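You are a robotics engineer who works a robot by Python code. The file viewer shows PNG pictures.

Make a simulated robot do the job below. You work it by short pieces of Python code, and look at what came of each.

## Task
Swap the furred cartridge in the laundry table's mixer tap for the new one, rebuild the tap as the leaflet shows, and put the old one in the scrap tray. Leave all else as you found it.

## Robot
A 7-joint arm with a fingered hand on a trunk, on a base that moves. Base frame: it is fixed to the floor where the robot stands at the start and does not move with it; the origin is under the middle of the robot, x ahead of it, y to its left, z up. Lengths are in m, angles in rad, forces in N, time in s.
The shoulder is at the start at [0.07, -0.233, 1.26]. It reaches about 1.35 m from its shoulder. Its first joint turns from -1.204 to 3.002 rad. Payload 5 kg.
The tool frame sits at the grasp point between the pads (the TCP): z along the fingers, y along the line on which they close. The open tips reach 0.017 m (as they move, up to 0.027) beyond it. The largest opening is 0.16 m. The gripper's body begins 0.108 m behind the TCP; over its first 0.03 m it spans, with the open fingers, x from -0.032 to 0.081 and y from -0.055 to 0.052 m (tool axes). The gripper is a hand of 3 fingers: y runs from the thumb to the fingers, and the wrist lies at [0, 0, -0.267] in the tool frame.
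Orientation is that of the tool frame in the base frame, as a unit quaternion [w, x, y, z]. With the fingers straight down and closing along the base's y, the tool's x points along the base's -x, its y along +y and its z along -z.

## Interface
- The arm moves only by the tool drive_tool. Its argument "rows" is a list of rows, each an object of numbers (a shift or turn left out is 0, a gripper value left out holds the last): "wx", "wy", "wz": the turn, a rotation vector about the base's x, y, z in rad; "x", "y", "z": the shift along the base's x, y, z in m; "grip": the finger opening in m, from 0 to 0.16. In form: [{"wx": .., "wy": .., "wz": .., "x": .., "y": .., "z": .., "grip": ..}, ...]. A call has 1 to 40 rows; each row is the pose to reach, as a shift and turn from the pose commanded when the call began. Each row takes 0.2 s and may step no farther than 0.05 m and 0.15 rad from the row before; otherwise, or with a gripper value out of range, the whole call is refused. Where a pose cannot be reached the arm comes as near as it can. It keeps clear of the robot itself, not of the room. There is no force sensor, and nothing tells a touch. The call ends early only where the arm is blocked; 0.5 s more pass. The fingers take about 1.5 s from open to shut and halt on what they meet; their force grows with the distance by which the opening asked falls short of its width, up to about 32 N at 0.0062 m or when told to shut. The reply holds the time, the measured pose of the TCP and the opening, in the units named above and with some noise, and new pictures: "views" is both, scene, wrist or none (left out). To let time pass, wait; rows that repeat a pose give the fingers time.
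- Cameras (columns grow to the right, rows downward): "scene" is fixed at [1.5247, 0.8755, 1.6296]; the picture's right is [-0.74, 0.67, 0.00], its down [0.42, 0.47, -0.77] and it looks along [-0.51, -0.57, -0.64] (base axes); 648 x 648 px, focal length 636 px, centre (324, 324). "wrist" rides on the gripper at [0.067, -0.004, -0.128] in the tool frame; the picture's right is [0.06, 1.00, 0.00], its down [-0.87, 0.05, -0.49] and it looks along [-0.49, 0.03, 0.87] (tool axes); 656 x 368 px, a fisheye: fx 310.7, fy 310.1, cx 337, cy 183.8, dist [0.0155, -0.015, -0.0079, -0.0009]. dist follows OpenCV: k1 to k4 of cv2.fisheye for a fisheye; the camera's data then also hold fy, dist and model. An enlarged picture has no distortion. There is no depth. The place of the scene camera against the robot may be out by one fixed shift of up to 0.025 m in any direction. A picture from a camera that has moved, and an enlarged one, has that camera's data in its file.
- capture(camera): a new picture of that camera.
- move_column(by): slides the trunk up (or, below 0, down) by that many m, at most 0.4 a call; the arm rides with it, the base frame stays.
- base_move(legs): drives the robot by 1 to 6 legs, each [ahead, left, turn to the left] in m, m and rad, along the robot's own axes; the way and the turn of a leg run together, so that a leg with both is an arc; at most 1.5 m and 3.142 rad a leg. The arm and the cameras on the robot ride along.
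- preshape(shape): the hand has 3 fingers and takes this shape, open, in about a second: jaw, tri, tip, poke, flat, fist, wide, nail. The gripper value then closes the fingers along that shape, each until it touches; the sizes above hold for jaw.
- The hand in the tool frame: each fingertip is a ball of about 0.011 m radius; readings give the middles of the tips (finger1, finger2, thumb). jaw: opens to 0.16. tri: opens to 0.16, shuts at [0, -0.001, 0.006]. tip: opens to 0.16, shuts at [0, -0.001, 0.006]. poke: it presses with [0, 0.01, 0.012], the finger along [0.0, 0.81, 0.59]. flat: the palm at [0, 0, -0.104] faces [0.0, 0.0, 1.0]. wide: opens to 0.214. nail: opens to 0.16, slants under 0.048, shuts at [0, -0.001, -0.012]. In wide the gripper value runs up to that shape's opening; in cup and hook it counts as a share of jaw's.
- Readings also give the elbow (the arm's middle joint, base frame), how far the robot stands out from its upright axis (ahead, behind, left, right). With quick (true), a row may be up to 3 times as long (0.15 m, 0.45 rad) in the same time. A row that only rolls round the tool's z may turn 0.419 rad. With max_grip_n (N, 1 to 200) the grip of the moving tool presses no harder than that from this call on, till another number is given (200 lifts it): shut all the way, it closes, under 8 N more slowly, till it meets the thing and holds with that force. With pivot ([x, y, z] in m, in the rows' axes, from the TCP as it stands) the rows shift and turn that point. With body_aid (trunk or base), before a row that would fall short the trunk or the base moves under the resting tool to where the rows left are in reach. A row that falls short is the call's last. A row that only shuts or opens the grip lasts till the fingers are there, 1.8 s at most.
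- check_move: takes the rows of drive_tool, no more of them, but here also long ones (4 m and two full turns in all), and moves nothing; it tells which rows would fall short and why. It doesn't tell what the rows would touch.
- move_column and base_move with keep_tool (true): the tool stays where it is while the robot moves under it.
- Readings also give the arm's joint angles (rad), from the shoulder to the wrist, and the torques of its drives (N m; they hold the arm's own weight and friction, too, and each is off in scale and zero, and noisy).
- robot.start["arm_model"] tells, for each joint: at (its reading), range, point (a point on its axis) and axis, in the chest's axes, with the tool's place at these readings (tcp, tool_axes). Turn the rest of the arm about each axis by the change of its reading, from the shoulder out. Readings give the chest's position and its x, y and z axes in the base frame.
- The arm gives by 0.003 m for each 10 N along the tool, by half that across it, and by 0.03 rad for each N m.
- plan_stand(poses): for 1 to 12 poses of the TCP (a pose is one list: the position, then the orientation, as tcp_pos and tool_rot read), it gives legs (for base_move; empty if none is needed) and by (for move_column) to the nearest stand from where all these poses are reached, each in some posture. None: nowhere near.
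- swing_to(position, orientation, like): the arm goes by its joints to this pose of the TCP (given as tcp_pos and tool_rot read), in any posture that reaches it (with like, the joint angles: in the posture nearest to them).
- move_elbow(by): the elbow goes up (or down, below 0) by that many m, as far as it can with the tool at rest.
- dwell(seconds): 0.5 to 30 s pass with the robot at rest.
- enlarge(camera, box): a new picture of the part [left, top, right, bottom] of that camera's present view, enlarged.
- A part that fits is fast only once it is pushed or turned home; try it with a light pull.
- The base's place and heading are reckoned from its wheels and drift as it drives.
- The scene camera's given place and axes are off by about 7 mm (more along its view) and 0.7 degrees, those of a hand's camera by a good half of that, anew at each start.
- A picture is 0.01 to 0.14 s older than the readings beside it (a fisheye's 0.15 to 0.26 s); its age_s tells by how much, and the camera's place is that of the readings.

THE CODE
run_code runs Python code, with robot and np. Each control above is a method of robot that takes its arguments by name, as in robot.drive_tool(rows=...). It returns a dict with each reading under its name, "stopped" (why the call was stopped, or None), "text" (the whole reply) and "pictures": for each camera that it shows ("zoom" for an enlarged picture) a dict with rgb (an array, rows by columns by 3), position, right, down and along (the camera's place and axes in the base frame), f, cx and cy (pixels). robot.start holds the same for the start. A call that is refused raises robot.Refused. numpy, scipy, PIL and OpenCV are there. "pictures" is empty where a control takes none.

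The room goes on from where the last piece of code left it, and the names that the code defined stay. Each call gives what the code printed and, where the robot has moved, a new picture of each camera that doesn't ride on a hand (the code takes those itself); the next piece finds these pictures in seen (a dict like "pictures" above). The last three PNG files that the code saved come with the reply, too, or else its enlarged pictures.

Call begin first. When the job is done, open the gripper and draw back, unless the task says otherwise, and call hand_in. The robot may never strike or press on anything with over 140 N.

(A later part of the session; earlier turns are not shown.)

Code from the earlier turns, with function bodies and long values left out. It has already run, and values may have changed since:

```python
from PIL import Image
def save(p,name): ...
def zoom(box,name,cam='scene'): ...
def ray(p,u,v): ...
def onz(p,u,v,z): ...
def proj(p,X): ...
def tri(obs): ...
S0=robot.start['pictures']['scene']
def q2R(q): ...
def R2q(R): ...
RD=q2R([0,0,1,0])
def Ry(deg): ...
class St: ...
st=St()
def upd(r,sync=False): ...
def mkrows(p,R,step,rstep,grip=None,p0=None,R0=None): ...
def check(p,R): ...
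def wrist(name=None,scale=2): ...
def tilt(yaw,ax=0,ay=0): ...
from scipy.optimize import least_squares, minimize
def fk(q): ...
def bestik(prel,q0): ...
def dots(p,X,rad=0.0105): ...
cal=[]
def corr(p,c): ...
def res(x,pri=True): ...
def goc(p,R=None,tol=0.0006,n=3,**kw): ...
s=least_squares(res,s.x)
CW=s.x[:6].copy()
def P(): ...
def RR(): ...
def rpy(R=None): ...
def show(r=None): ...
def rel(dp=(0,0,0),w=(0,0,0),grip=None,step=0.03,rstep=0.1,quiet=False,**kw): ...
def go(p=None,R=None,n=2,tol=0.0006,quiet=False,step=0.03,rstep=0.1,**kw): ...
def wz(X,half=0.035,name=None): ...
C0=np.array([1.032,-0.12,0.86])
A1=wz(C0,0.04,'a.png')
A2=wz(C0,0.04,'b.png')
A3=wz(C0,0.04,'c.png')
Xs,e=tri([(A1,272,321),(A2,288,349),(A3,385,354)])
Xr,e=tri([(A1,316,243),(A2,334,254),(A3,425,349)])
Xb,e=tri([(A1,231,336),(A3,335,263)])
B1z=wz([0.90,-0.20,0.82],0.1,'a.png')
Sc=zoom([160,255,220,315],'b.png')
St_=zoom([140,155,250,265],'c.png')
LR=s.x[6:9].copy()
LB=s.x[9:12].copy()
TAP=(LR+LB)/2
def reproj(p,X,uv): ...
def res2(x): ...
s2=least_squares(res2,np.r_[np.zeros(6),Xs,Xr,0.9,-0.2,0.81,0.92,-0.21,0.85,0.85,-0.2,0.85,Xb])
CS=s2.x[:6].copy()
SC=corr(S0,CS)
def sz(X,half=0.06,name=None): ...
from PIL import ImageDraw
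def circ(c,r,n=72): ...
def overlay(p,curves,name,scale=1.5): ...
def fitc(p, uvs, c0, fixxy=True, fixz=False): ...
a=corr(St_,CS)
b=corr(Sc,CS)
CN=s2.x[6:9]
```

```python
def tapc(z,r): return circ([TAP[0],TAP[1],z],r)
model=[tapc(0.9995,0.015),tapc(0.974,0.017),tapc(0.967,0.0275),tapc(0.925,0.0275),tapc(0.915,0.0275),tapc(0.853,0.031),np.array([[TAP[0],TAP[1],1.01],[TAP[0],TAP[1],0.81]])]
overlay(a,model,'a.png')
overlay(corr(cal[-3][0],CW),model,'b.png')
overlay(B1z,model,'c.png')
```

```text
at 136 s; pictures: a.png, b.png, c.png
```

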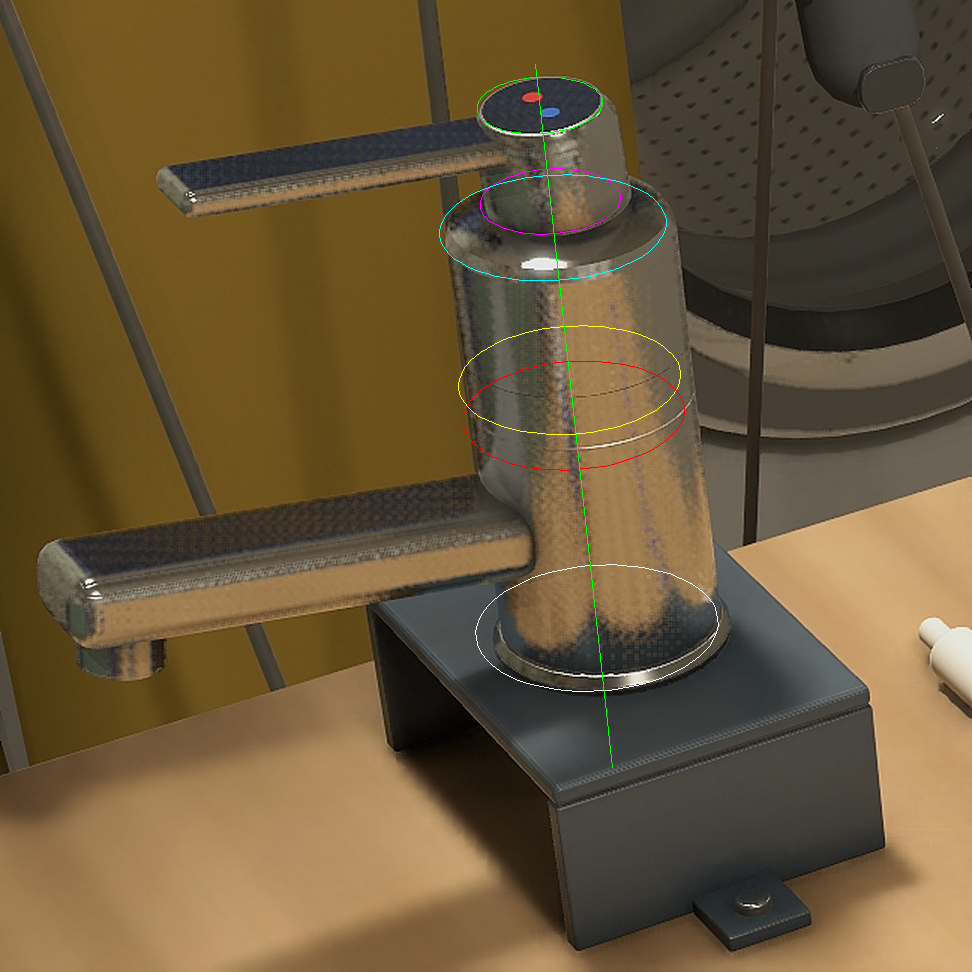

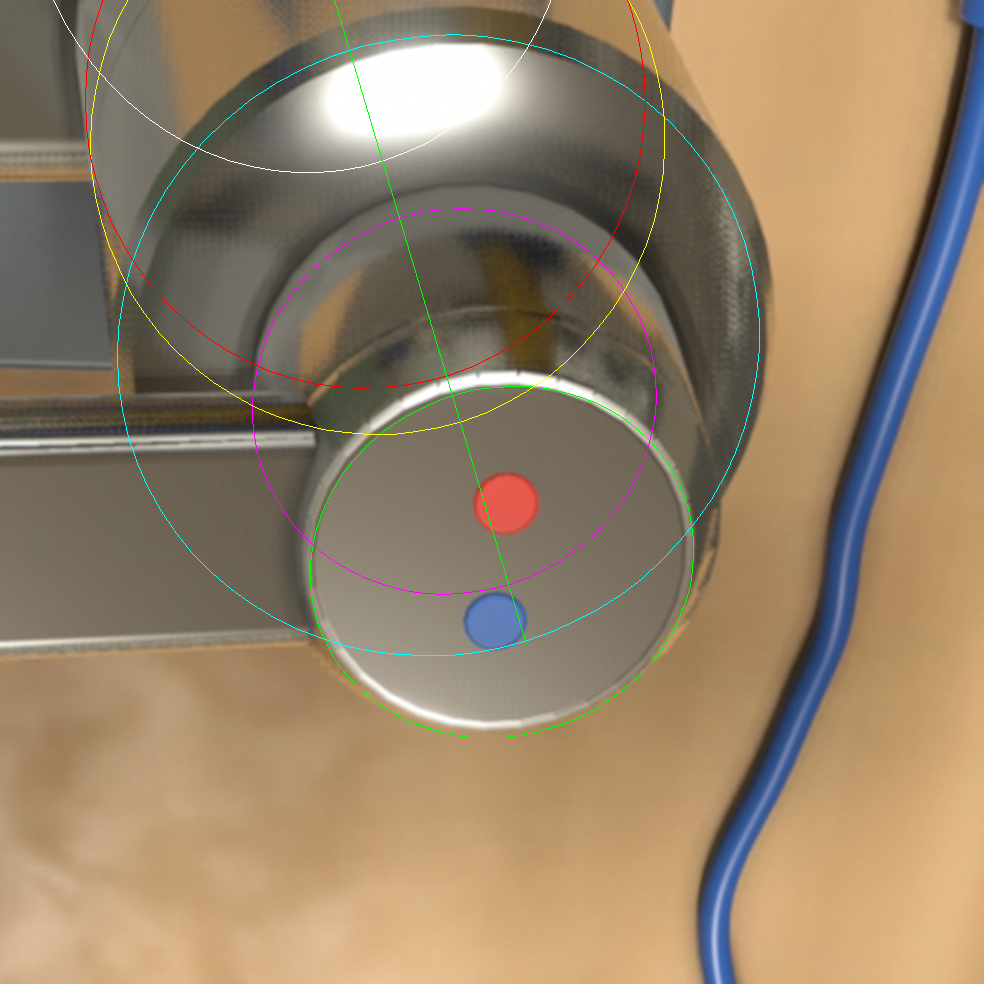

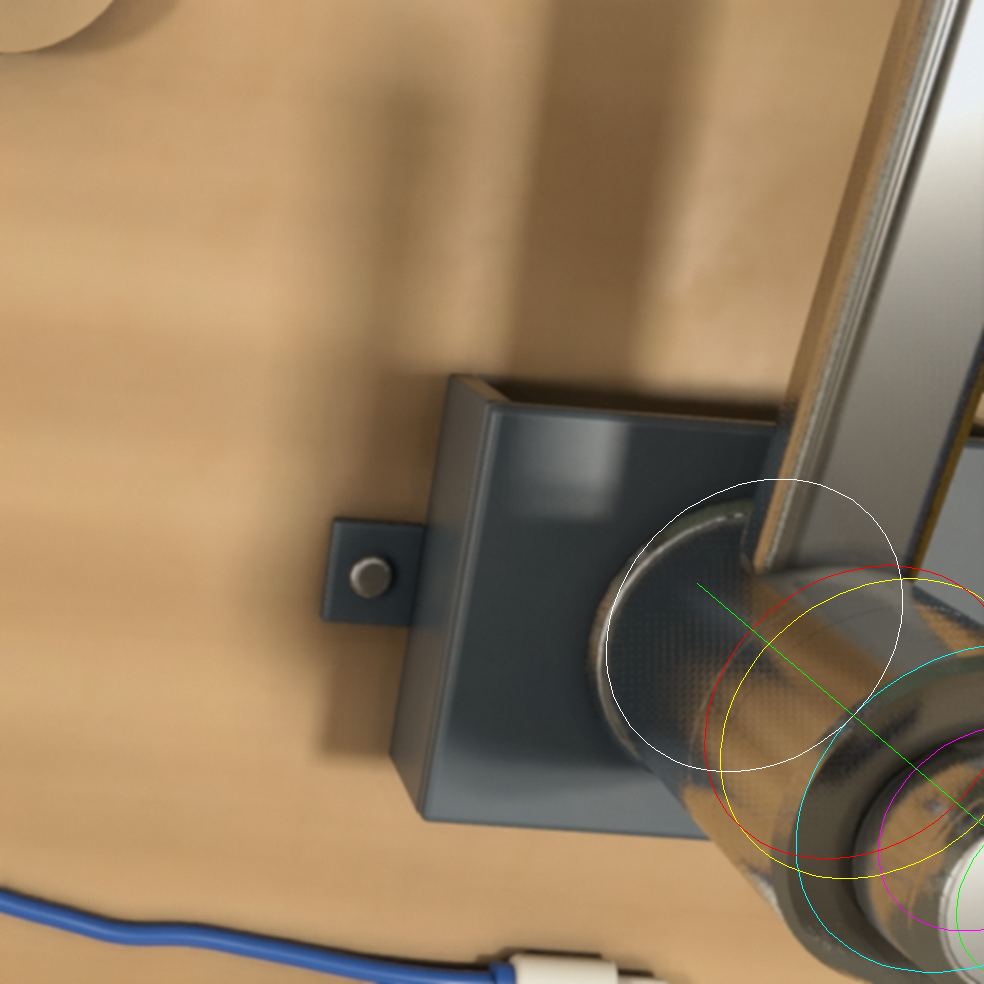

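```python
def grip(g,n=1,**kw):
    r=upd(robot.drive_tool(rows=[{'grip':float(g)}]*n,**kw),True); print('grip',g,'gap',r['finger_gap'],'tips',r['fingertips'],'tcp',r['tcp_pos'],r['stopped']); return r
for g in (0.10,0.07,0.05,0.035,0.01): grip(g,2)
sz(P(),0.12,'a.png'); wrist('b.png')
r=upd(robot.preshape(shape='tri'),True); print(r['fingertips'])
for g in (0.10,0.07,0.05,0.035): grip(g,2)
sz(P(),0.12,'c.png')
```

```text
grip 0.1 gap 0.0981 tips [[0.0147, 0.0597, 0.0079], [-0.0153, 0.0601, 0.0076], [-0.0006, -0.0625, 0.0051]] tcp [0.9303, -0.1199, 1.1207] None
grip 0.07 gap 0.0694 tips [[0.0155, 0.0467, 0.006], [-0.0151, 0.0459, 0.0061], [-0.0003, -0.0461, 0.0052]] tcp [0.9303, -0.1199, 1.1207] None
grip 0.05 gap 0.0489 tips [[0.0151, 0.0345, 0.0059], [-0.0151, 0.0348, 0.006], [-0.0002, -0.0361, 0.0045]] tcp [0.9303, -0.1199, 1.1207] None
grip 0.035 gap 0.0332 tips [[0.0149, 0.0258, 0.006], [-0.015, 0.0262, 0.0056], [-0.0001, -0.0251, 0.0037]] tcp [0.9303, -0.1199, 1.1207] None
grip 0.01 gap 0.0077 tips [[0.015, 0.01, 0.0045], [-0.0154, 0.0099, 0.0034], [-0.0005, -0.0086, 0.0023]] tcp [0.9303, -0.1199, 1.1207] None
[[0.0155, 0.0882, 0.0072], [-0.0148, 0.088, 0.007], [0.0003, -0.0894, 0.0059]]
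grip 0.1 gap 0.0972 tips [[0.0154, 0.0598, 0.0068], [-0.0152, 0.0591, 0.0055], [-0.0005, -0.0619, 0.0049]] tcp [0.9303, -0.1199, 1.1207] None
grip 0.07 gap 0.0698 tips [[0.0157, 0.0453, 0.0064], [-0.0148, 0.0454, 0.0064], [0.0007, -0.0463, 0.0051]] tcp [0.9303, -0.1199, 1.1207] None
grip 0.05 gap 0.0503 tips [[0.0146, 0.0349, 0.0062], [-0.0151, 0.0346, 0.006], [0.0003, -0.036, 0.004]] tcp [0.9303, -0.1199, 1.1207] None
grip 0.035 gap 0.0348 tips [[0.0145, 0.0288, 0.0058], [-0.0151, 0.0278, 0.0058], [-0.0002, -0.0287, 0.0057]] tcp [0.9303, -0.1199, 1.1207] None
at 150 s; pictures: scene, a.png, b.png, c.png
```

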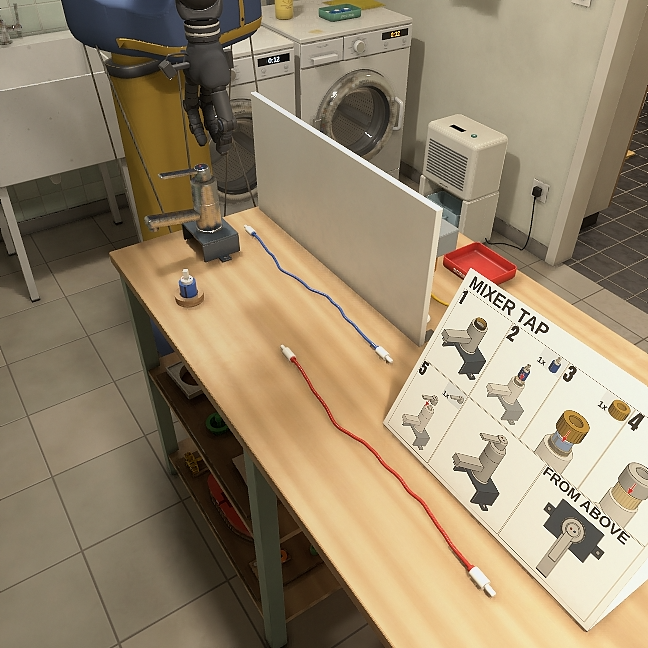

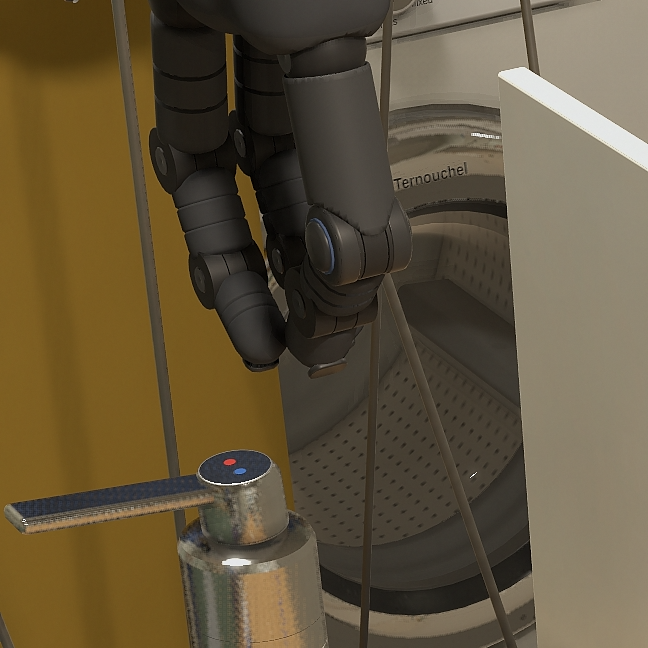

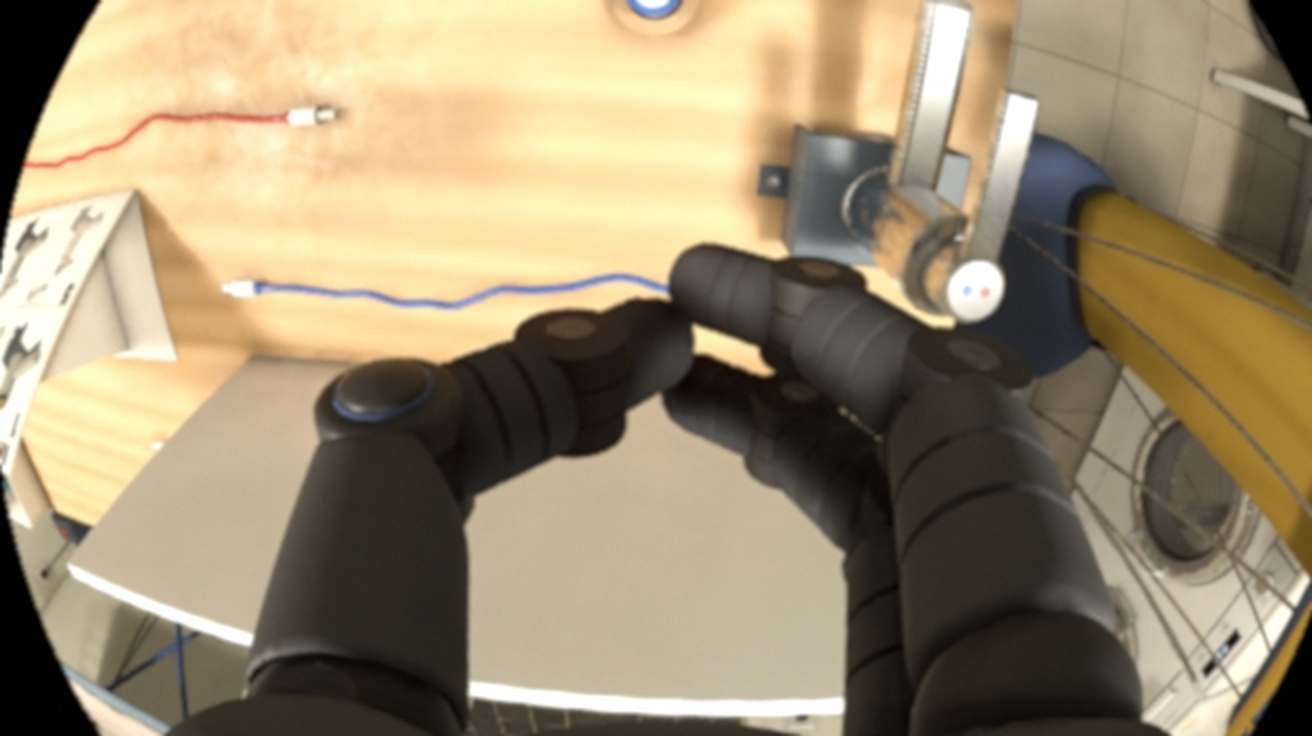

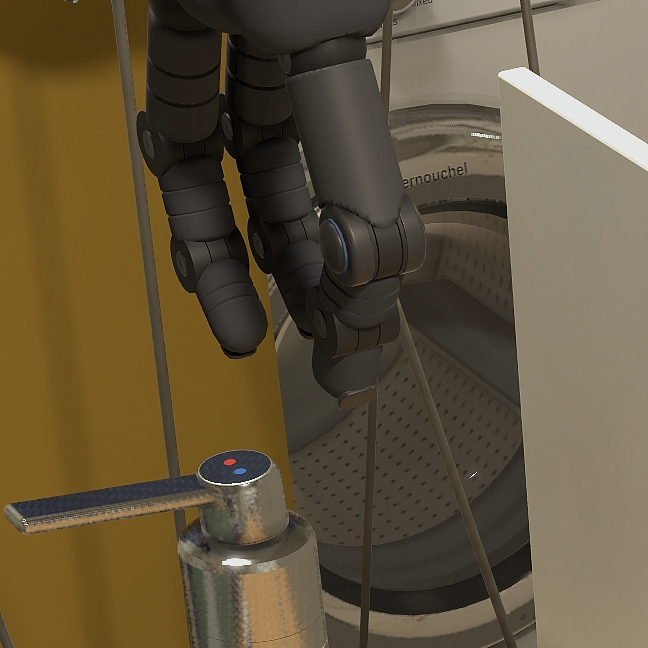

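```python
upd(robot.preshape(shape='jaw'),True)
grip(0.065,2)
AX=np.array([0.8828,-0.2596])
def ty(yaw): return np.array([-np.sin(np.radians(yaw)),np.cos(np.radians(yaw))])
xy=AX+0.002*ty(171)
go([*xy,1.08],Ry(171),n=1)
go([*xy,1.025],Ry(171))
z1=wz([*AX,0.99],0.05,'a.png'); z2=sz([*AX,0.99],0.07,'b.png')
```

```text
grip 0.065 gap 0.0651 tips [[0.015, 0.0438, 0.0056], [-0.0153, 0.0436, 0.0064], [0.0003, -0.0457, 0.0052]] tcp [0.9303, -0.1199, 1.1207] None
t 156.0 tcp [0.8828, -0.2608, 1.0778] rpy [ -0.32  -0.26 170.94] gap 0.0657 stop None | q [-0.318, 2.124, 0.01, 2.402, -0.955, 0.103, -0.183] tau [27.63, 30.97, 9.06, -7.61, -0.06, 0.27, -0.27]
t 157.8 tcp [0.8815, -0.2636, 1.0251] rpy [ -0.22  -0.13 171.05] gap 0.0657 stop None | q [-0.463, 2.096, 0.038, 2.382, -0.911, 0.0, -0.194] tau [30.12, 30.21, 8.92, -6.8, -0.03, 0.11, -0.29]
at 158 s; pictures: scene, a.png, b.png
```

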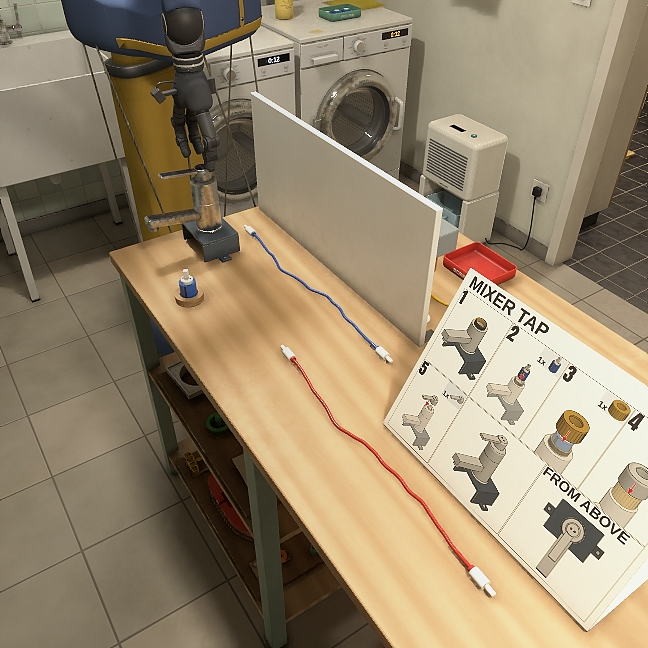

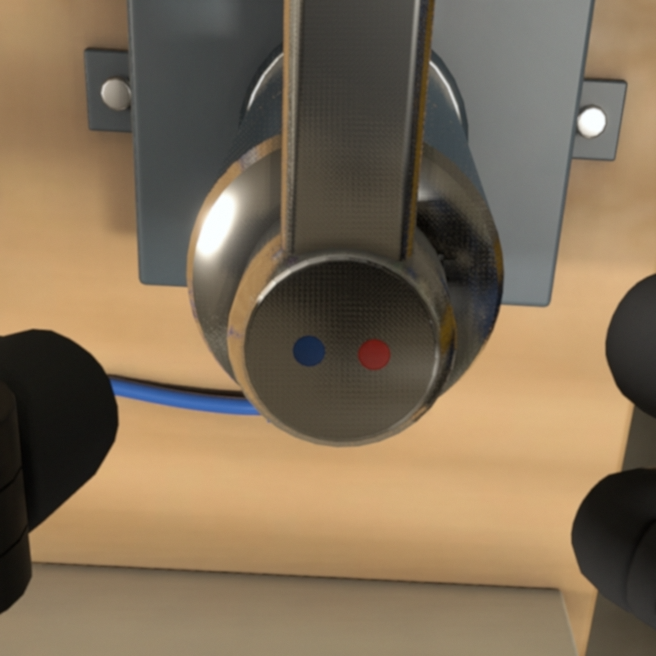

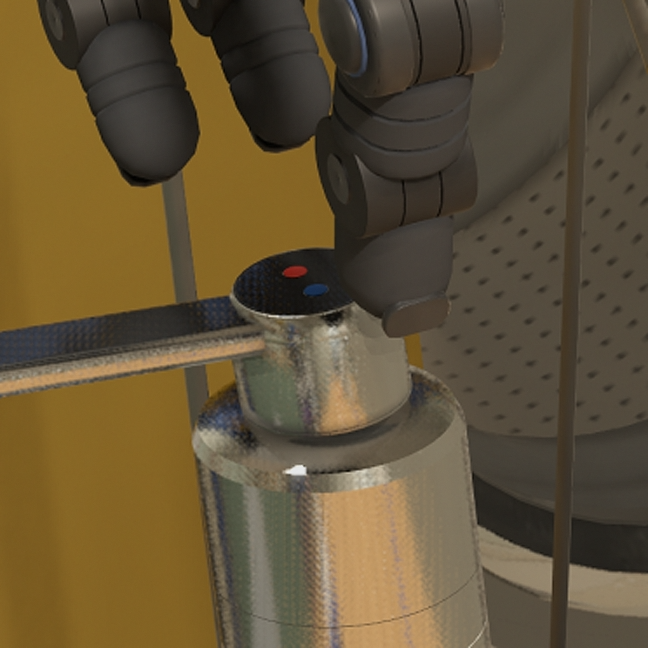

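```python
def dw(t=0.6):
    return upd(robot.dwell(seconds=t),True)
print(P()); dw(1); print(P())
for d in ([0.001,0,0],[0.001,0,0],[0,0.001,0],[0,0.001,0],[0,0.001,0],[0,-0.001,0],[0,-0.001,0],[0,0,0.001],[0,0,0.001],[0,0,0.005],[0,0,-0.005],[0,0,-0.001],[0,0,-0.001]):
    p0=P(); t0=st.last['time_s']; rel(d,quiet=True); p1=P(); t1=st.last['time_s']; dw(0.8); print(d,(p1-p0)*1e3,(P()-p0)*1e3,round(t1-t0,1),rpy().round(2),st.last['chest position'])
```

```text
[ 0.8815 -0.2636  1.0251]
[ 0.8816 -0.2636  1.0251]
[0.001, 0, 0] [0.9 0.4 0.1] [0.9 0.5 0.2] 0.6 [ -0.11  -0.12 171.05] [0.5528, -0.8296, 1.4125]
[0.001, 0, 0] [ 2.3 -1.7  1.4] [ 2.1 -1.8  1. ] 0.6 [ -0.11  -0.12 171.05] [0.5528, -0.8297, 1.4125]
[0, 0.001, 0] [-0.4  1.6 -0.3] [-0.4  1.7 -0.3] 0.5 [ -0.11  -0.12 171.05] [0.5528, -0.8296, 1.4125]
[0, 0.001, 0] [-0.3  2.   0. ] [-0.4  2.   0. ] 0.5 [ -0.11  -0.12 171.05] [0.5528, -0.8296, 1.4125]
[0, 0.001, 0] [0.3 0.5 0.5] [0.3 0.5 0.5] 0.6 [ -0.11  -0.12 171.05] [0.5528, -0.8296, 1.4125]
[0, -0.001, 0] [-0.3 -0.2 -0.5] [-0.4 -0.2 -0.5] 0.4 [ -0.11  -0.12 171.05] [0.5528, -0.8296, 1.4125]
[0, -0.001, 0] [ 0.  -0.8  2. ] [ 0.  -0.7  2. ] 0.5 [ -0.11  -0.12 171.05] [0.5528, -0.8296, 1.4125]
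[0, 0, 0.001] [-0.5  0.  -0.6] [-0.5  0.  -0.6] 0.5 [ -0.11  -0.12 171.05] [0.5528, -0.8296, 1.4125]
[0, 0, 0.001] [ 1.4 -0.2  1.1] [ 1.4 -0.2  1.2] 0.8 [ -0.11  -0.12 171.05] [0.5528, -0.8296, 1.4125]
[0, 0, 0.005] [-0.5 -0.2  4.7] [-0.5 -0.2  4.6] 0.8 [ -0.11  -0.12 171.05] [0.5528, -0.8296, 1.4125]
[0, 0, -0.005] [ 0.3  0.2 -4.3] [ 0.2  0.1 -4. ] 0.5 [ -0.11  -0.12 171.05] [0.5528, -0.8296, 1.4125]
[0, 0, -0.001] [ 0.  -0.8 -1.7] [ 0.  -0.7 -1.5] 0.5 [ -0.11  -0.12 171.05] [0.5528, -0.8296, 1.4125]
[0, 0, -0.001] [-0.4 -0.3 -0.6] [-0.5 -0.2 -0.5] 0.4 [ -0.11  -0.12 171.05] [0.5528, -0.8296, 1.4125]
at 176 s; pictures: scene
```

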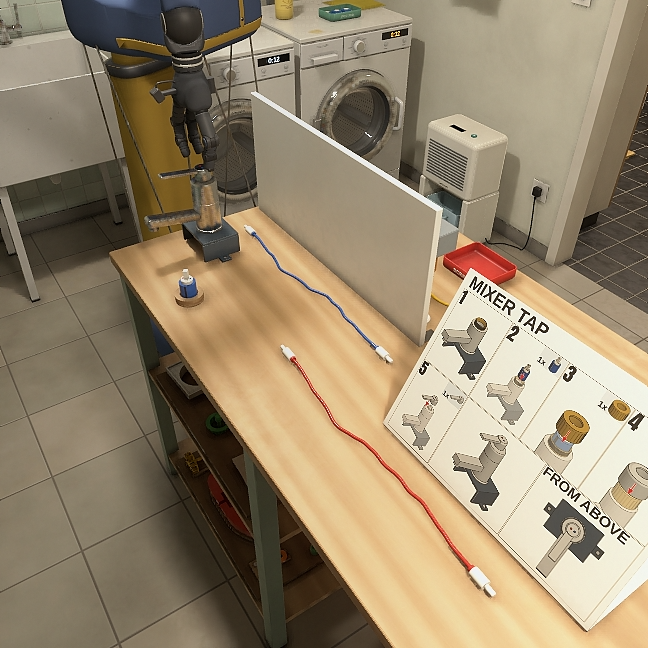

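```python
def go(p=None,R=None,n=5,tol=0.0008,quiet=False,step=0.03,rstep=0.1,**kw):
    p=P() if p is None else np.array(p,float); R=RR() if R is None else R
    r=rel(p-P(),(R*RR().inv()).as_rotvec(),step=step,rstep=rstep,quiet=True,**kw)
    for i in range(n):
        if r['stopped']: break
        e=p-P(); w=(R*RR().inv()).as_rotvec()
        if np.linalg.norm(e)<tol and np.linalg.norm(w)<0.006: break
        r=rel(e*(0.9 if np.linalg.norm(e)>0.004 else 0.6),w*0.6,step=step,quiet=True)
    if not quiet: show(r)
    return r
go([*xy,0.9925],Ry(171),step=0.01)
z2=sz([*AX,0.99],0.07,'a.png')
grip(0.0,2,max_grip_n=8)
z1=wz([*AX,0.99],0.05,'b.png'); z2=sz([*AX,0.99],0.07,'c.png'); show()
```

```text
t 179.3 tcp [0.8828, -0.2616, 0.9919] rpy [ -0.24   0.1  170.94] gap 0.0657 stop None | q [-0.56, 2.087, 0.063, 2.36, -0.881, -0.059, -0.206] tau [33.14, 27.78, 8.68, -7.05, -0.21, 0.22, -0.18]
grip 0.0 gap 0.0273 tips [[0.0155, 0.0201, 0.0061], [-0.0149, 0.0194, 0.0058], [0.0, -0.0299, 0.0056]] tcp [0.8819, -0.2611, 0.9921] None
t 181.8 tcp [0.8819, -0.2611, 0.9921] rpy [ -0.23  -0.02 170.94] gap 0.0273 stop None | q [-0.559, 2.086, 0.061, 2.36, -0.881, -0.059, -0.208] tau [33.32, 28.28, 8.78, -6.12, -0.17, -0.05, -0.26]
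at 182 s; pictures: scene, a.png, b.png, c.png
```

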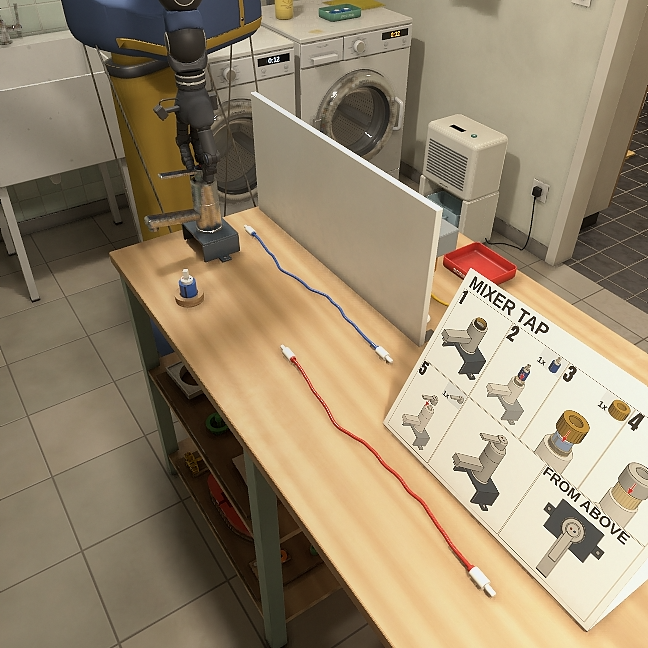

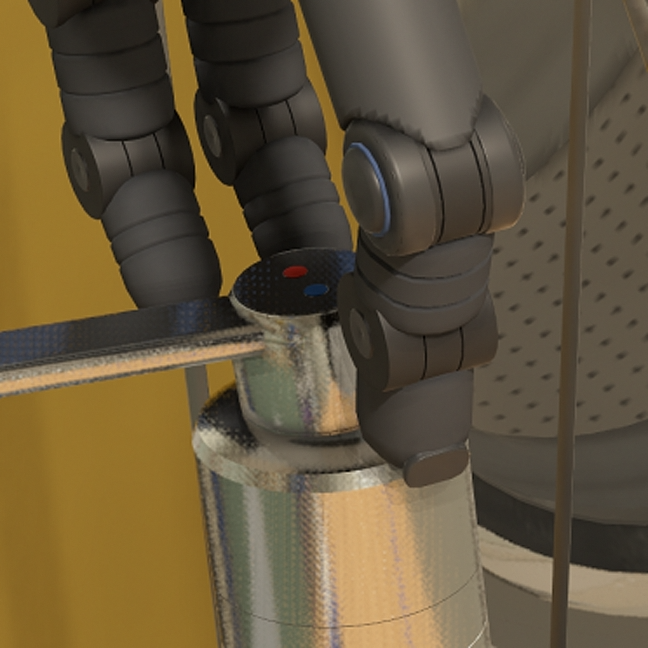

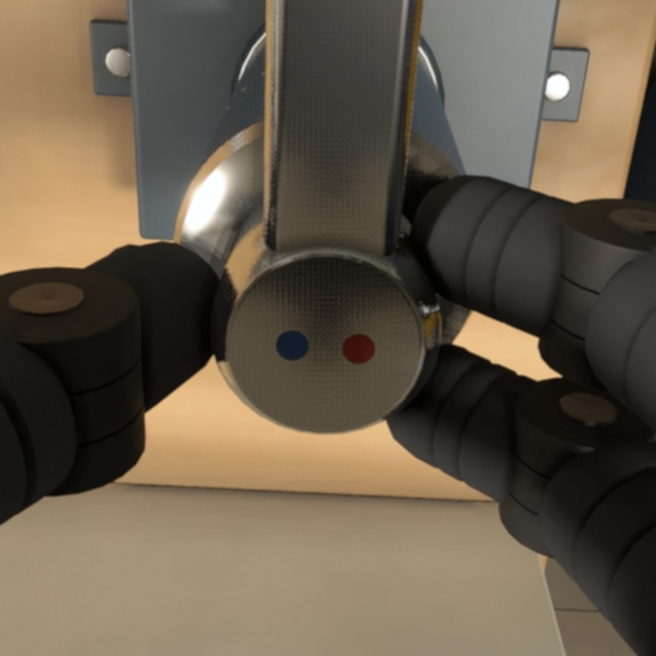

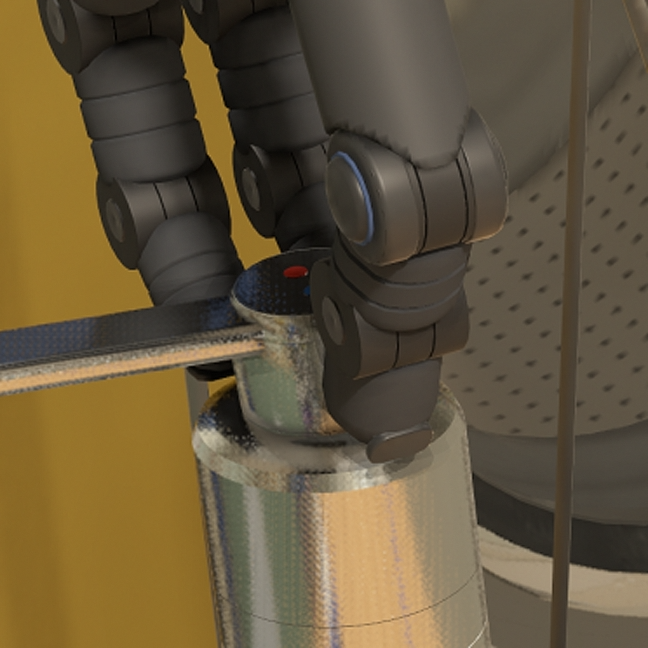

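```python
grip(0.0,2,max_grip_n=25)
z1=wz([*AX,0.99],0.05); d=dots(z1,TAP); LEV0=dict(p=P(),R=RR(),pic=z1,d=d); print(d,onz(z1,*d[0][:2],0.9997),onz(z1,*d[1][:2],0.9997))
for i in range(3):
    rel([0,0,0.004],step=0.002); print(st.last['fingertips'])
z1=wz([*AX,1.0],0.05,'b.png'); z2=sz([*AX,0.99],0.07,'c.png')
```

```text
grip 0.0 gap 0.0273 tips [[0.0156, 0.02, 0.0059], [-0.0147, 0.0175, 0.0053], [0.0001, -0.0292, 0.004]] tcp [0.8818, -0.2613, 0.9923] None
[(363.8, 349.9, 712), (297.5, 346.1, 753)] [ 0.8848 -0.2647  0.9997] [ 0.8864 -0.2547  0.9997]
t 184.0 tcp [0.8839, -0.2616, 0.9966] rpy [ -0.23  -0.02 170.94] gap 0.0271 stop None | q [-0.546, 2.087, 0.059, 2.363, -0.887, -0.052, -0.204] tau [31.8, 28.62, 8.62, -6.22, 0.8, 0.68, -0.19]
[[0.0156, 0.02, 0.0059], [-0.0148, 0.0171, 0.0064], [0.0001, -0.0292, 0.004]]
t 184.7 tcp [0.8821, -0.2615, 1.0008] rpy [ -0.23  -0.02 170.94] gap 0.0269 stop None | q [-0.536, 2.089, 0.058, 2.367, -0.89, -0.047, -0.202] tau [33.03, 28.94, 10.4, -5.3, 0.86, 0.79, -0.14]
[[0.0155, 0.0189, 0.0059], [-0.0152, 0.0172, 0.0053], [0.0001, -0.0292, 0.004]]
t 185.6 tcp [0.882, -0.2622, 1.0051] rpy [ -0.23  -0.02 171.05] gap 0.0269 stop None | q [-0.522, 2.091, 0.056, 2.37, -0.895, -0.038, -0.199] tau [33.17, 28.31, 9.16, -6.06, 0.37, 0.2, -0.31]
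[[0.0147, 0.0194, 0.0067], [-0.0162, 0.0176, 0.0058], [0.0002, -0.0277, 0.0035]]
at 186 s; pictures: scene, z.png, b.png, c.png
```

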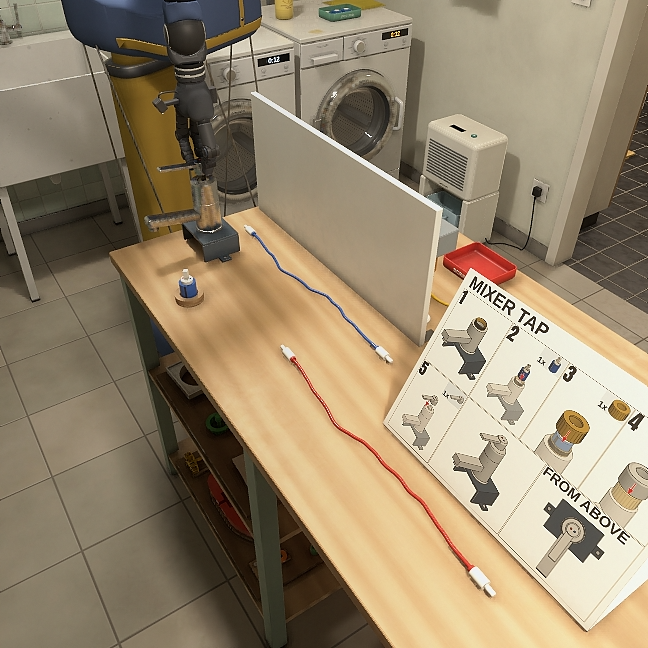

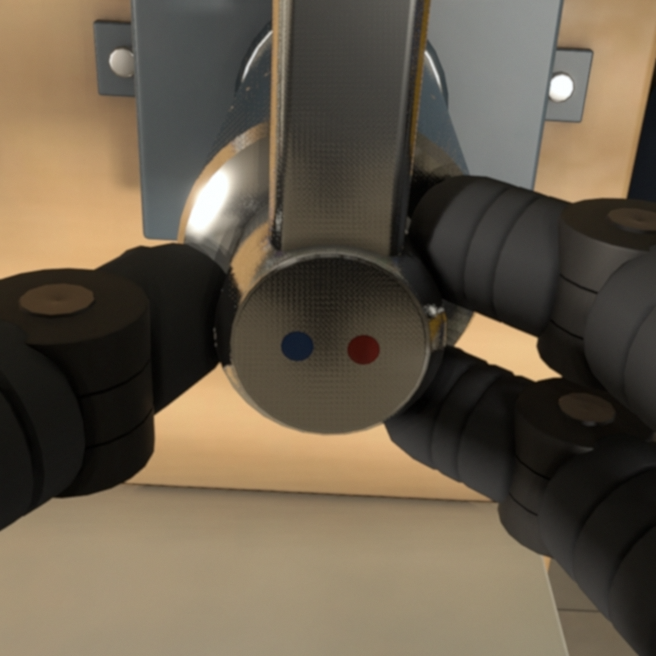

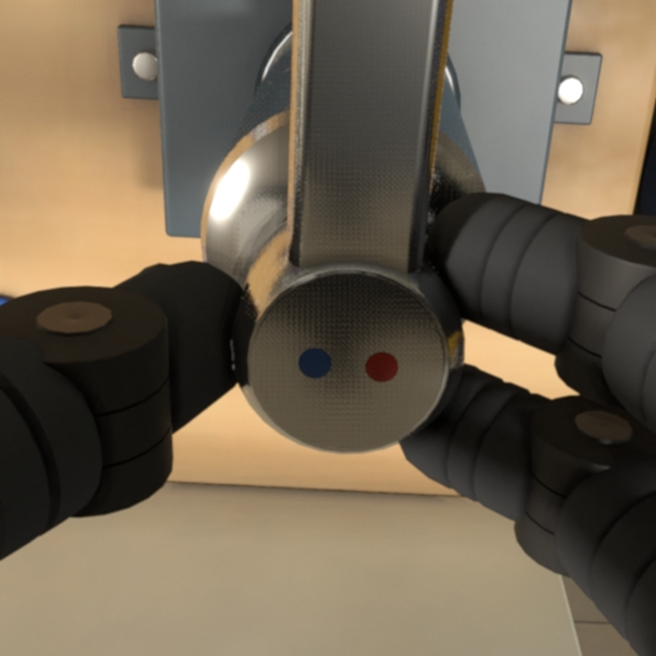

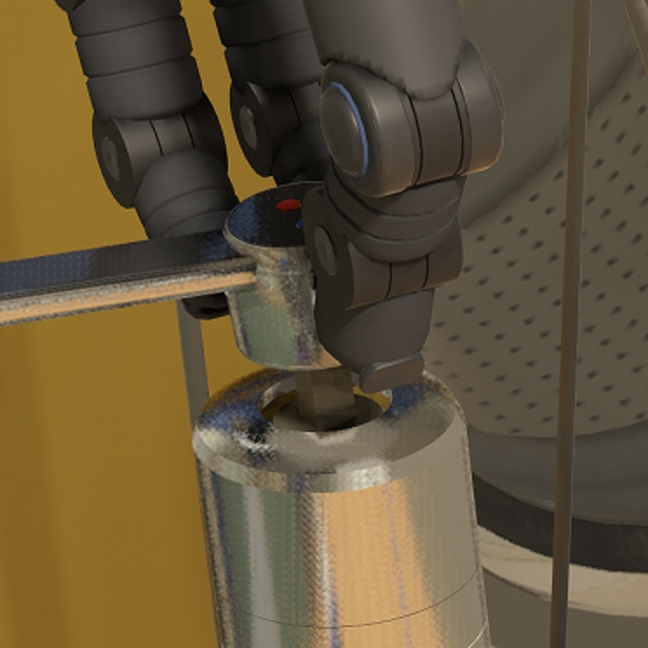

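```python
rel([0,0,0.02],step=0.004)
rel([0,0,0.035],step=0.01)
z2=sz([*AX,1.0],0.07,'a.png')
LP=np.array([0.92,0.06])
go([*LP,1.06],Ry(171),n=0)
go([*LP,0.86],Ry(171),n=2)
wrist('b.png'); z2=sz([0.94,0.06,0.83],0.09,'c.png')
```

```text
t 187.0 tcp [0.882, -0.2625, 1.0241] rpy [ -0.23  -0.02 170.94] gap 0.0273 stop None | q [-0.468, 2.096, 0.044, 2.379, -0.916, -0.003, -0.194] tau [30.9, 29.5, 8.96, -6.47, -0.12, 0.21, -0.3]
t 188.3 tcp [0.8818, -0.2617, 1.0587] rpy [ -0.23  -0.02 170.94] gap 0.0269 stop None | q [-0.372, 2.108, 0.028, 2.396, -0.949, 0.063, -0.183] tau [28.76, 31.06, 9.67, -8.75, 0.03, 0.13, -0.19]
t 191.2 tcp [0.9173, 0.0607, 1.0622] rpy [  0.11   0.12 171.05] gap 0.0269 stop None | q [-0.813, 2.36, 0.246, 1.628, -0.815, 0.463, -0.466] tau [59.94, 23.0, 9.41, -11.59, -0.06, 0.58, -0.46]
t 194.2 tcp [0.9211, 0.0598, 0.8588] rpy [ -0.01   0.11 171.05] gap 0.0269 stop None | q [-1.148, 2.402, 0.239, 1.525, -0.545, 0.337, -0.384] tau [65.26, 12.38, 7.15, -10.98, -0.1, 0.15, -0.17]
at 194 s; pictures: scene, a.png, b.png, c.png
```

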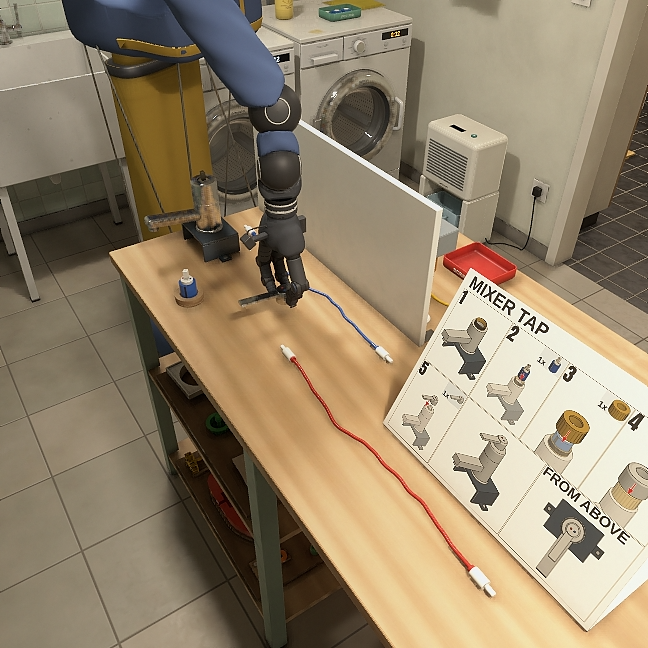

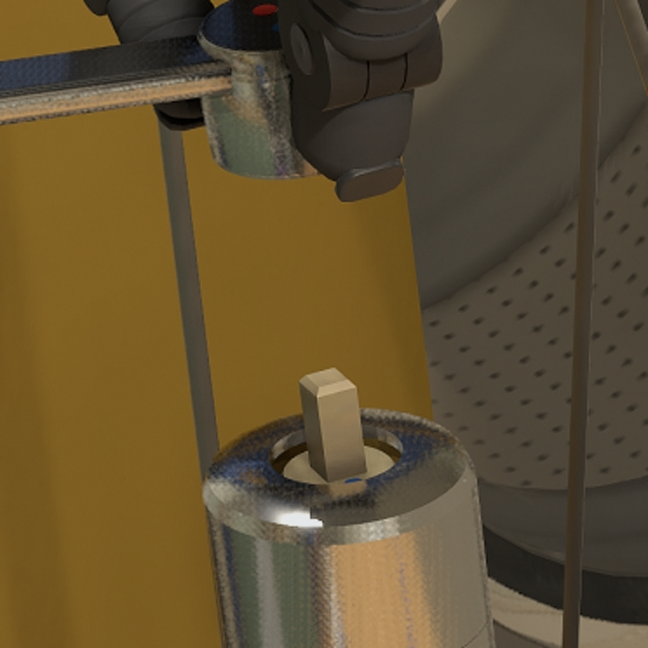

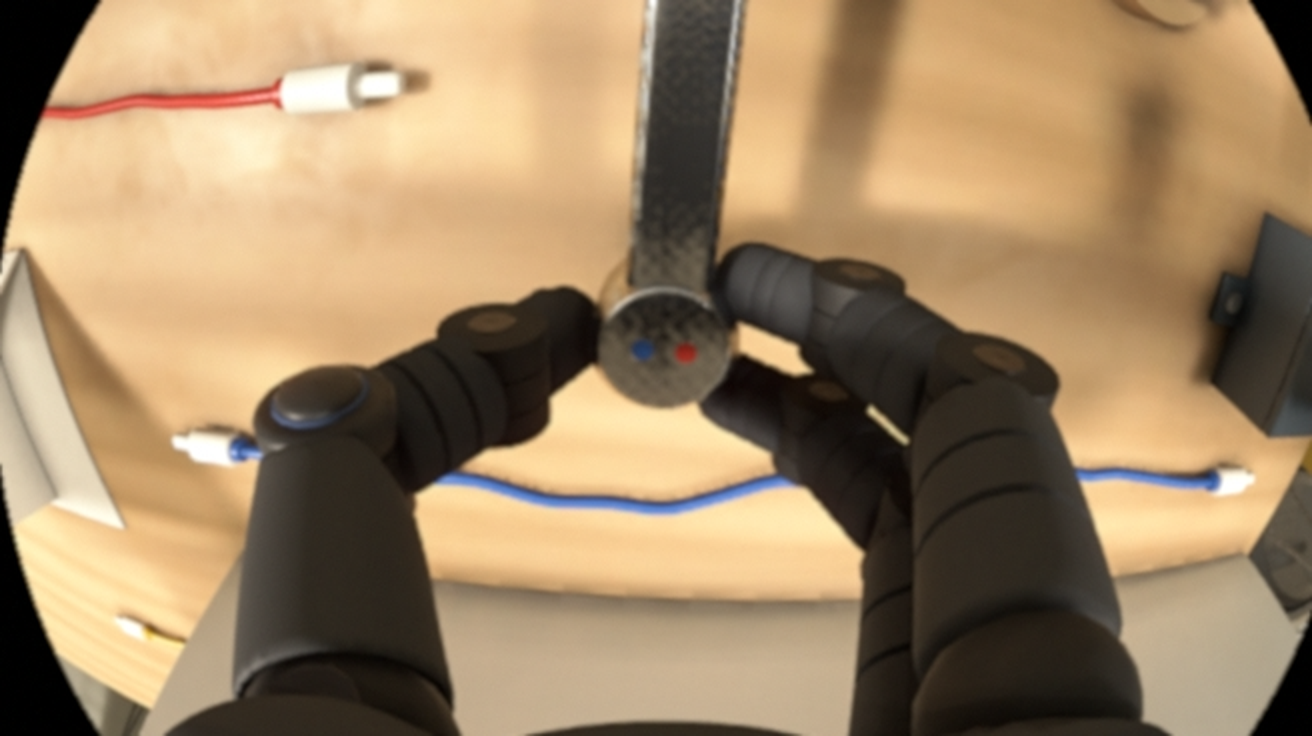

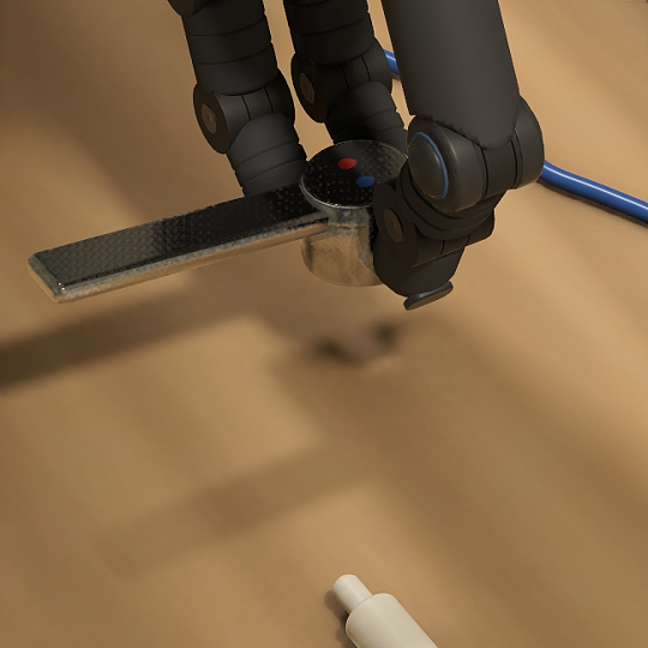

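```python
r=upd(robot.move_column(by=-0.06,keep_tool=True),True); show()
go([0.93,0.05,0.835],Ry(171),n=3,step=0.01)
for i in range(3):
    rel([0,0,-0.003],step=0.003); print(st.last['fingertips'])
z2=sz([0.94,0.05,0.82],0.07,'c.png')
```

```text
t 195.9 tcp [0.9206, 0.0594, 0.8595] rpy [  0.24  -0.1  171.05] gap 0.0269 stop None | q [-1.033, 2.4, 0.201, 1.574, -0.581, 0.384, -0.389] tau [61.58, 17.15, 7.07, -12.05, 0.0, 0.01, -0.12]
t 196.8 tcp [0.9298, 0.0505, 0.8354] rpy [  0.     0.   171.05] gap 0.0269 stop None | q [-1.061, 2.386, 0.197, 1.58, -0.56, 0.347, -0.391] tau [61.53, 16.43, 6.49, -10.65, -0.14, -0.13, -0.18]
t 197.4 tcp [0.9309, 0.0516, 0.8328] rpy [  0.     0.   171.05] gap 0.0269 stop None | q [-1.068, 2.388, 0.197, 1.576, -0.557, 0.347, -0.391] tau [64.29, 16.3, 6.48, -9.69, -0.18, -0.15, -0.2]
[[0.0147, 0.0194, 0.0067], [-0.0154, 0.0165, 0.0052], [0.0002, -0.0277, 0.0035]]
t 198.0 tcp [0.9313, 0.0502, 0.8287] rpy [  0.     0.   171.05] gap 0.0269 stop None | q [-1.072, 2.386, 0.199, 1.574, -0.555, 0.344, -0.391] tau [62.65, 15.16, 6.72, -11.57, -0.23, 0.09, -0.24]
[[0.0147, 0.0194, 0.0067], [-0.0154, 0.0165, 0.0052], [0.0002, -0.0277, 0.0035]]
t 198.6 tcp [0.9303, 0.0514, 0.8255] rpy [  0.     0.   171.05] gap 0.0269 stop None | q [-1.079, 2.388, 0.201, 1.571, -0.552, 0.344, -0.391] tau [62.71, 14.35, 5.97, -10.58, -0.25, 0.02, -0.15]
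[[0.0147, 0.0194, 0.0067], [-0.0154, 0.0165, 0.0052], [0.0002, -0.0277, 0.0035]]
at 199 s; pictures: scene, c.png
```

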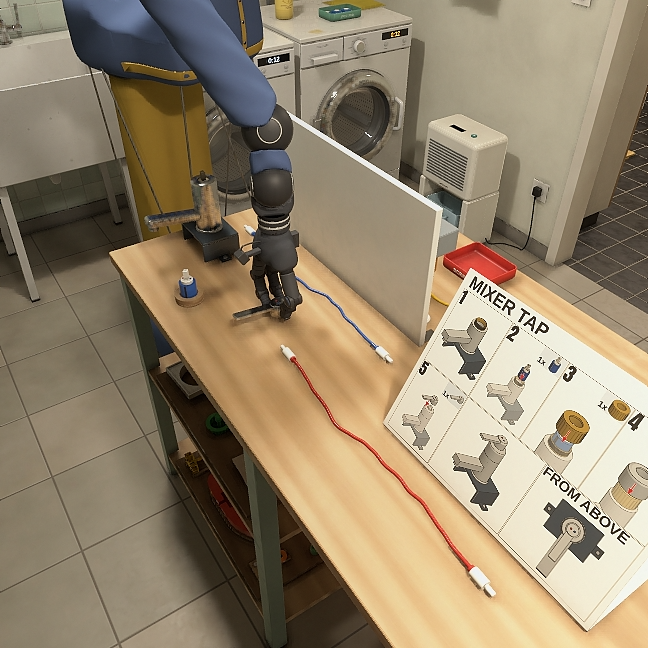

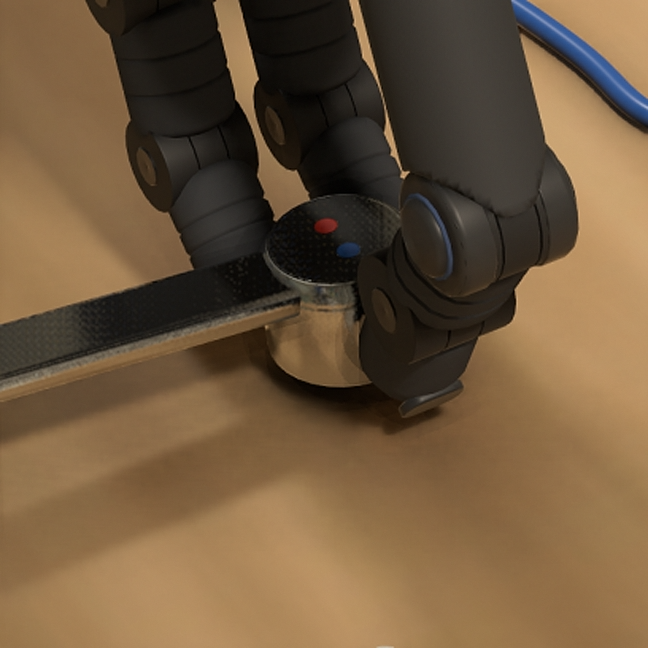

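```python
for i in range(2):
    rel([0,0,-0.002],step=0.003); print(st.last['fingertips'])
    z2=sz([0.94,0.05,0.82],0.05,'abc'[i]+'.png')
```

```text
t 199.2 tcp [0.9301, 0.0505, 0.8239] rpy [  0.     0.   171.05] gap 0.0269 stop None | q [-1.082, 2.388, 0.201, 1.569, -0.55, 0.342, -0.391] tau [63.92, 14.53, 5.73, -11.16, -0.14, 0.12, -0.29]
[[0.0147, 0.0194, 0.0067], [-0.0154, 0.0165, 0.0052], [0.0002, -0.0277, 0.0035]]
t 199.9 tcp [0.9299, 0.0494, 0.8222] rpy [  0.     0.   171.05] gap 0.0269 stop None | q [-1.086, 2.386, 0.201, 1.569, -0.548, 0.34, -0.391] tau [63.51, 15.93, 6.06, -10.61, -0.3, -0.13, -0.11]
[[0.0147, 0.0194, 0.0067], [-0.0154, 0.0165, 0.0052], [0.0002, -0.0277, 0.0035]]
at 200 s; pictures: scene, a.png, b.png
```

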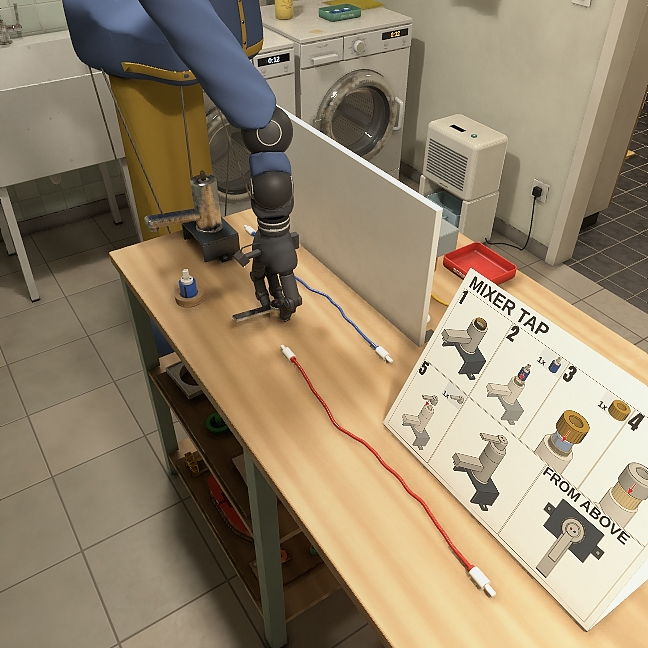

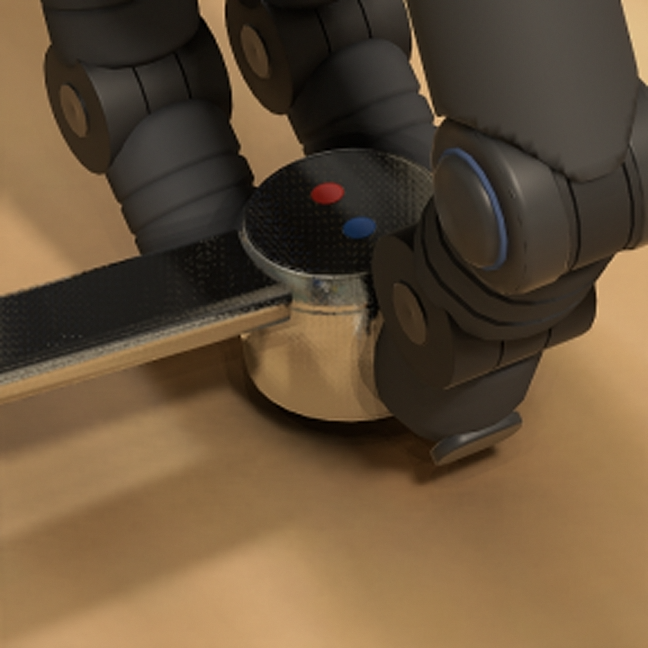

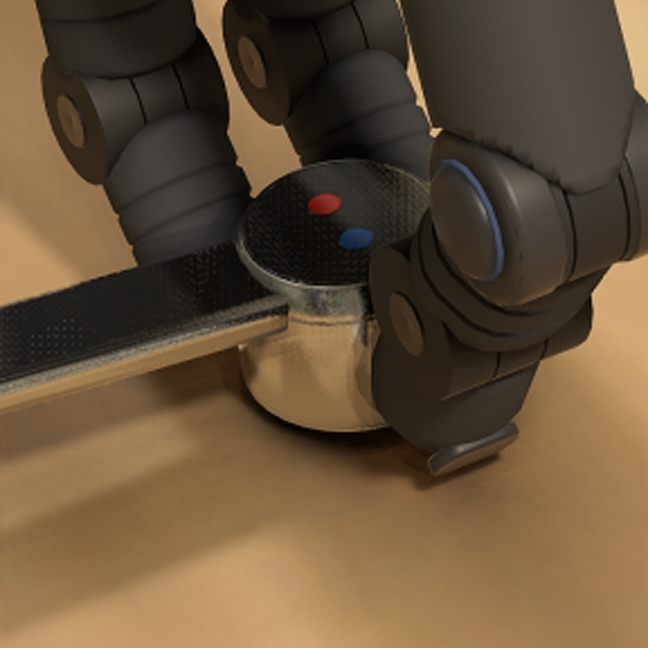

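```python
def tau(n=3):
    T=[]
    for i in range(n): T.append(dw(0.5)['joint torques'])
    return np.mean(T,0)
t0=tau(); print(t0)
for i in range(3):
    rel([0,0,-0.002],step=0.003,quiet=True); t=tau(); print(P(),t-t0,st.last['fingertips'])
    z2=sz([0.94,0.05,0.82],0.05,'abc'[i]+'.png')
    if t[0]-t0[0]<-3: break
```

```text
[ 62.7933  15.9067   5.5967 -10.8533  -0.09     0.0867  -0.1767]
[0.93   0.0512 0.8201] [ 0.0133 -1.      0.1833 -0.55   -0.0133 -0.0133  0.04  ] [[0.0152, 0.0193, 0.0061], [-0.0154, 0.0165, 0.0052], [0.0002, -0.0277, 0.0035]]
[0.9311 0.0505 0.819 ] [-0.03   -0.5333  0.6433 -0.3667 -0.11    0.0267 -0.08  ] [[0.0152, 0.0193, 0.0061], [-0.0154, 0.0165, 0.0052], [0.0002, -0.0277, 0.0035]]
[0.9309 0.0508 0.8185] [-3.58   -0.98    0.19   -0.52    0.46   -0.42   -0.0767] [[0.0152, 0.0193, 0.0061], [-0.0154, 0.0165, 0.0052], [0.0002, -0.0277, 0.0035]]
at 208 s; pictures: scene, a.png, b.png, c.png
```

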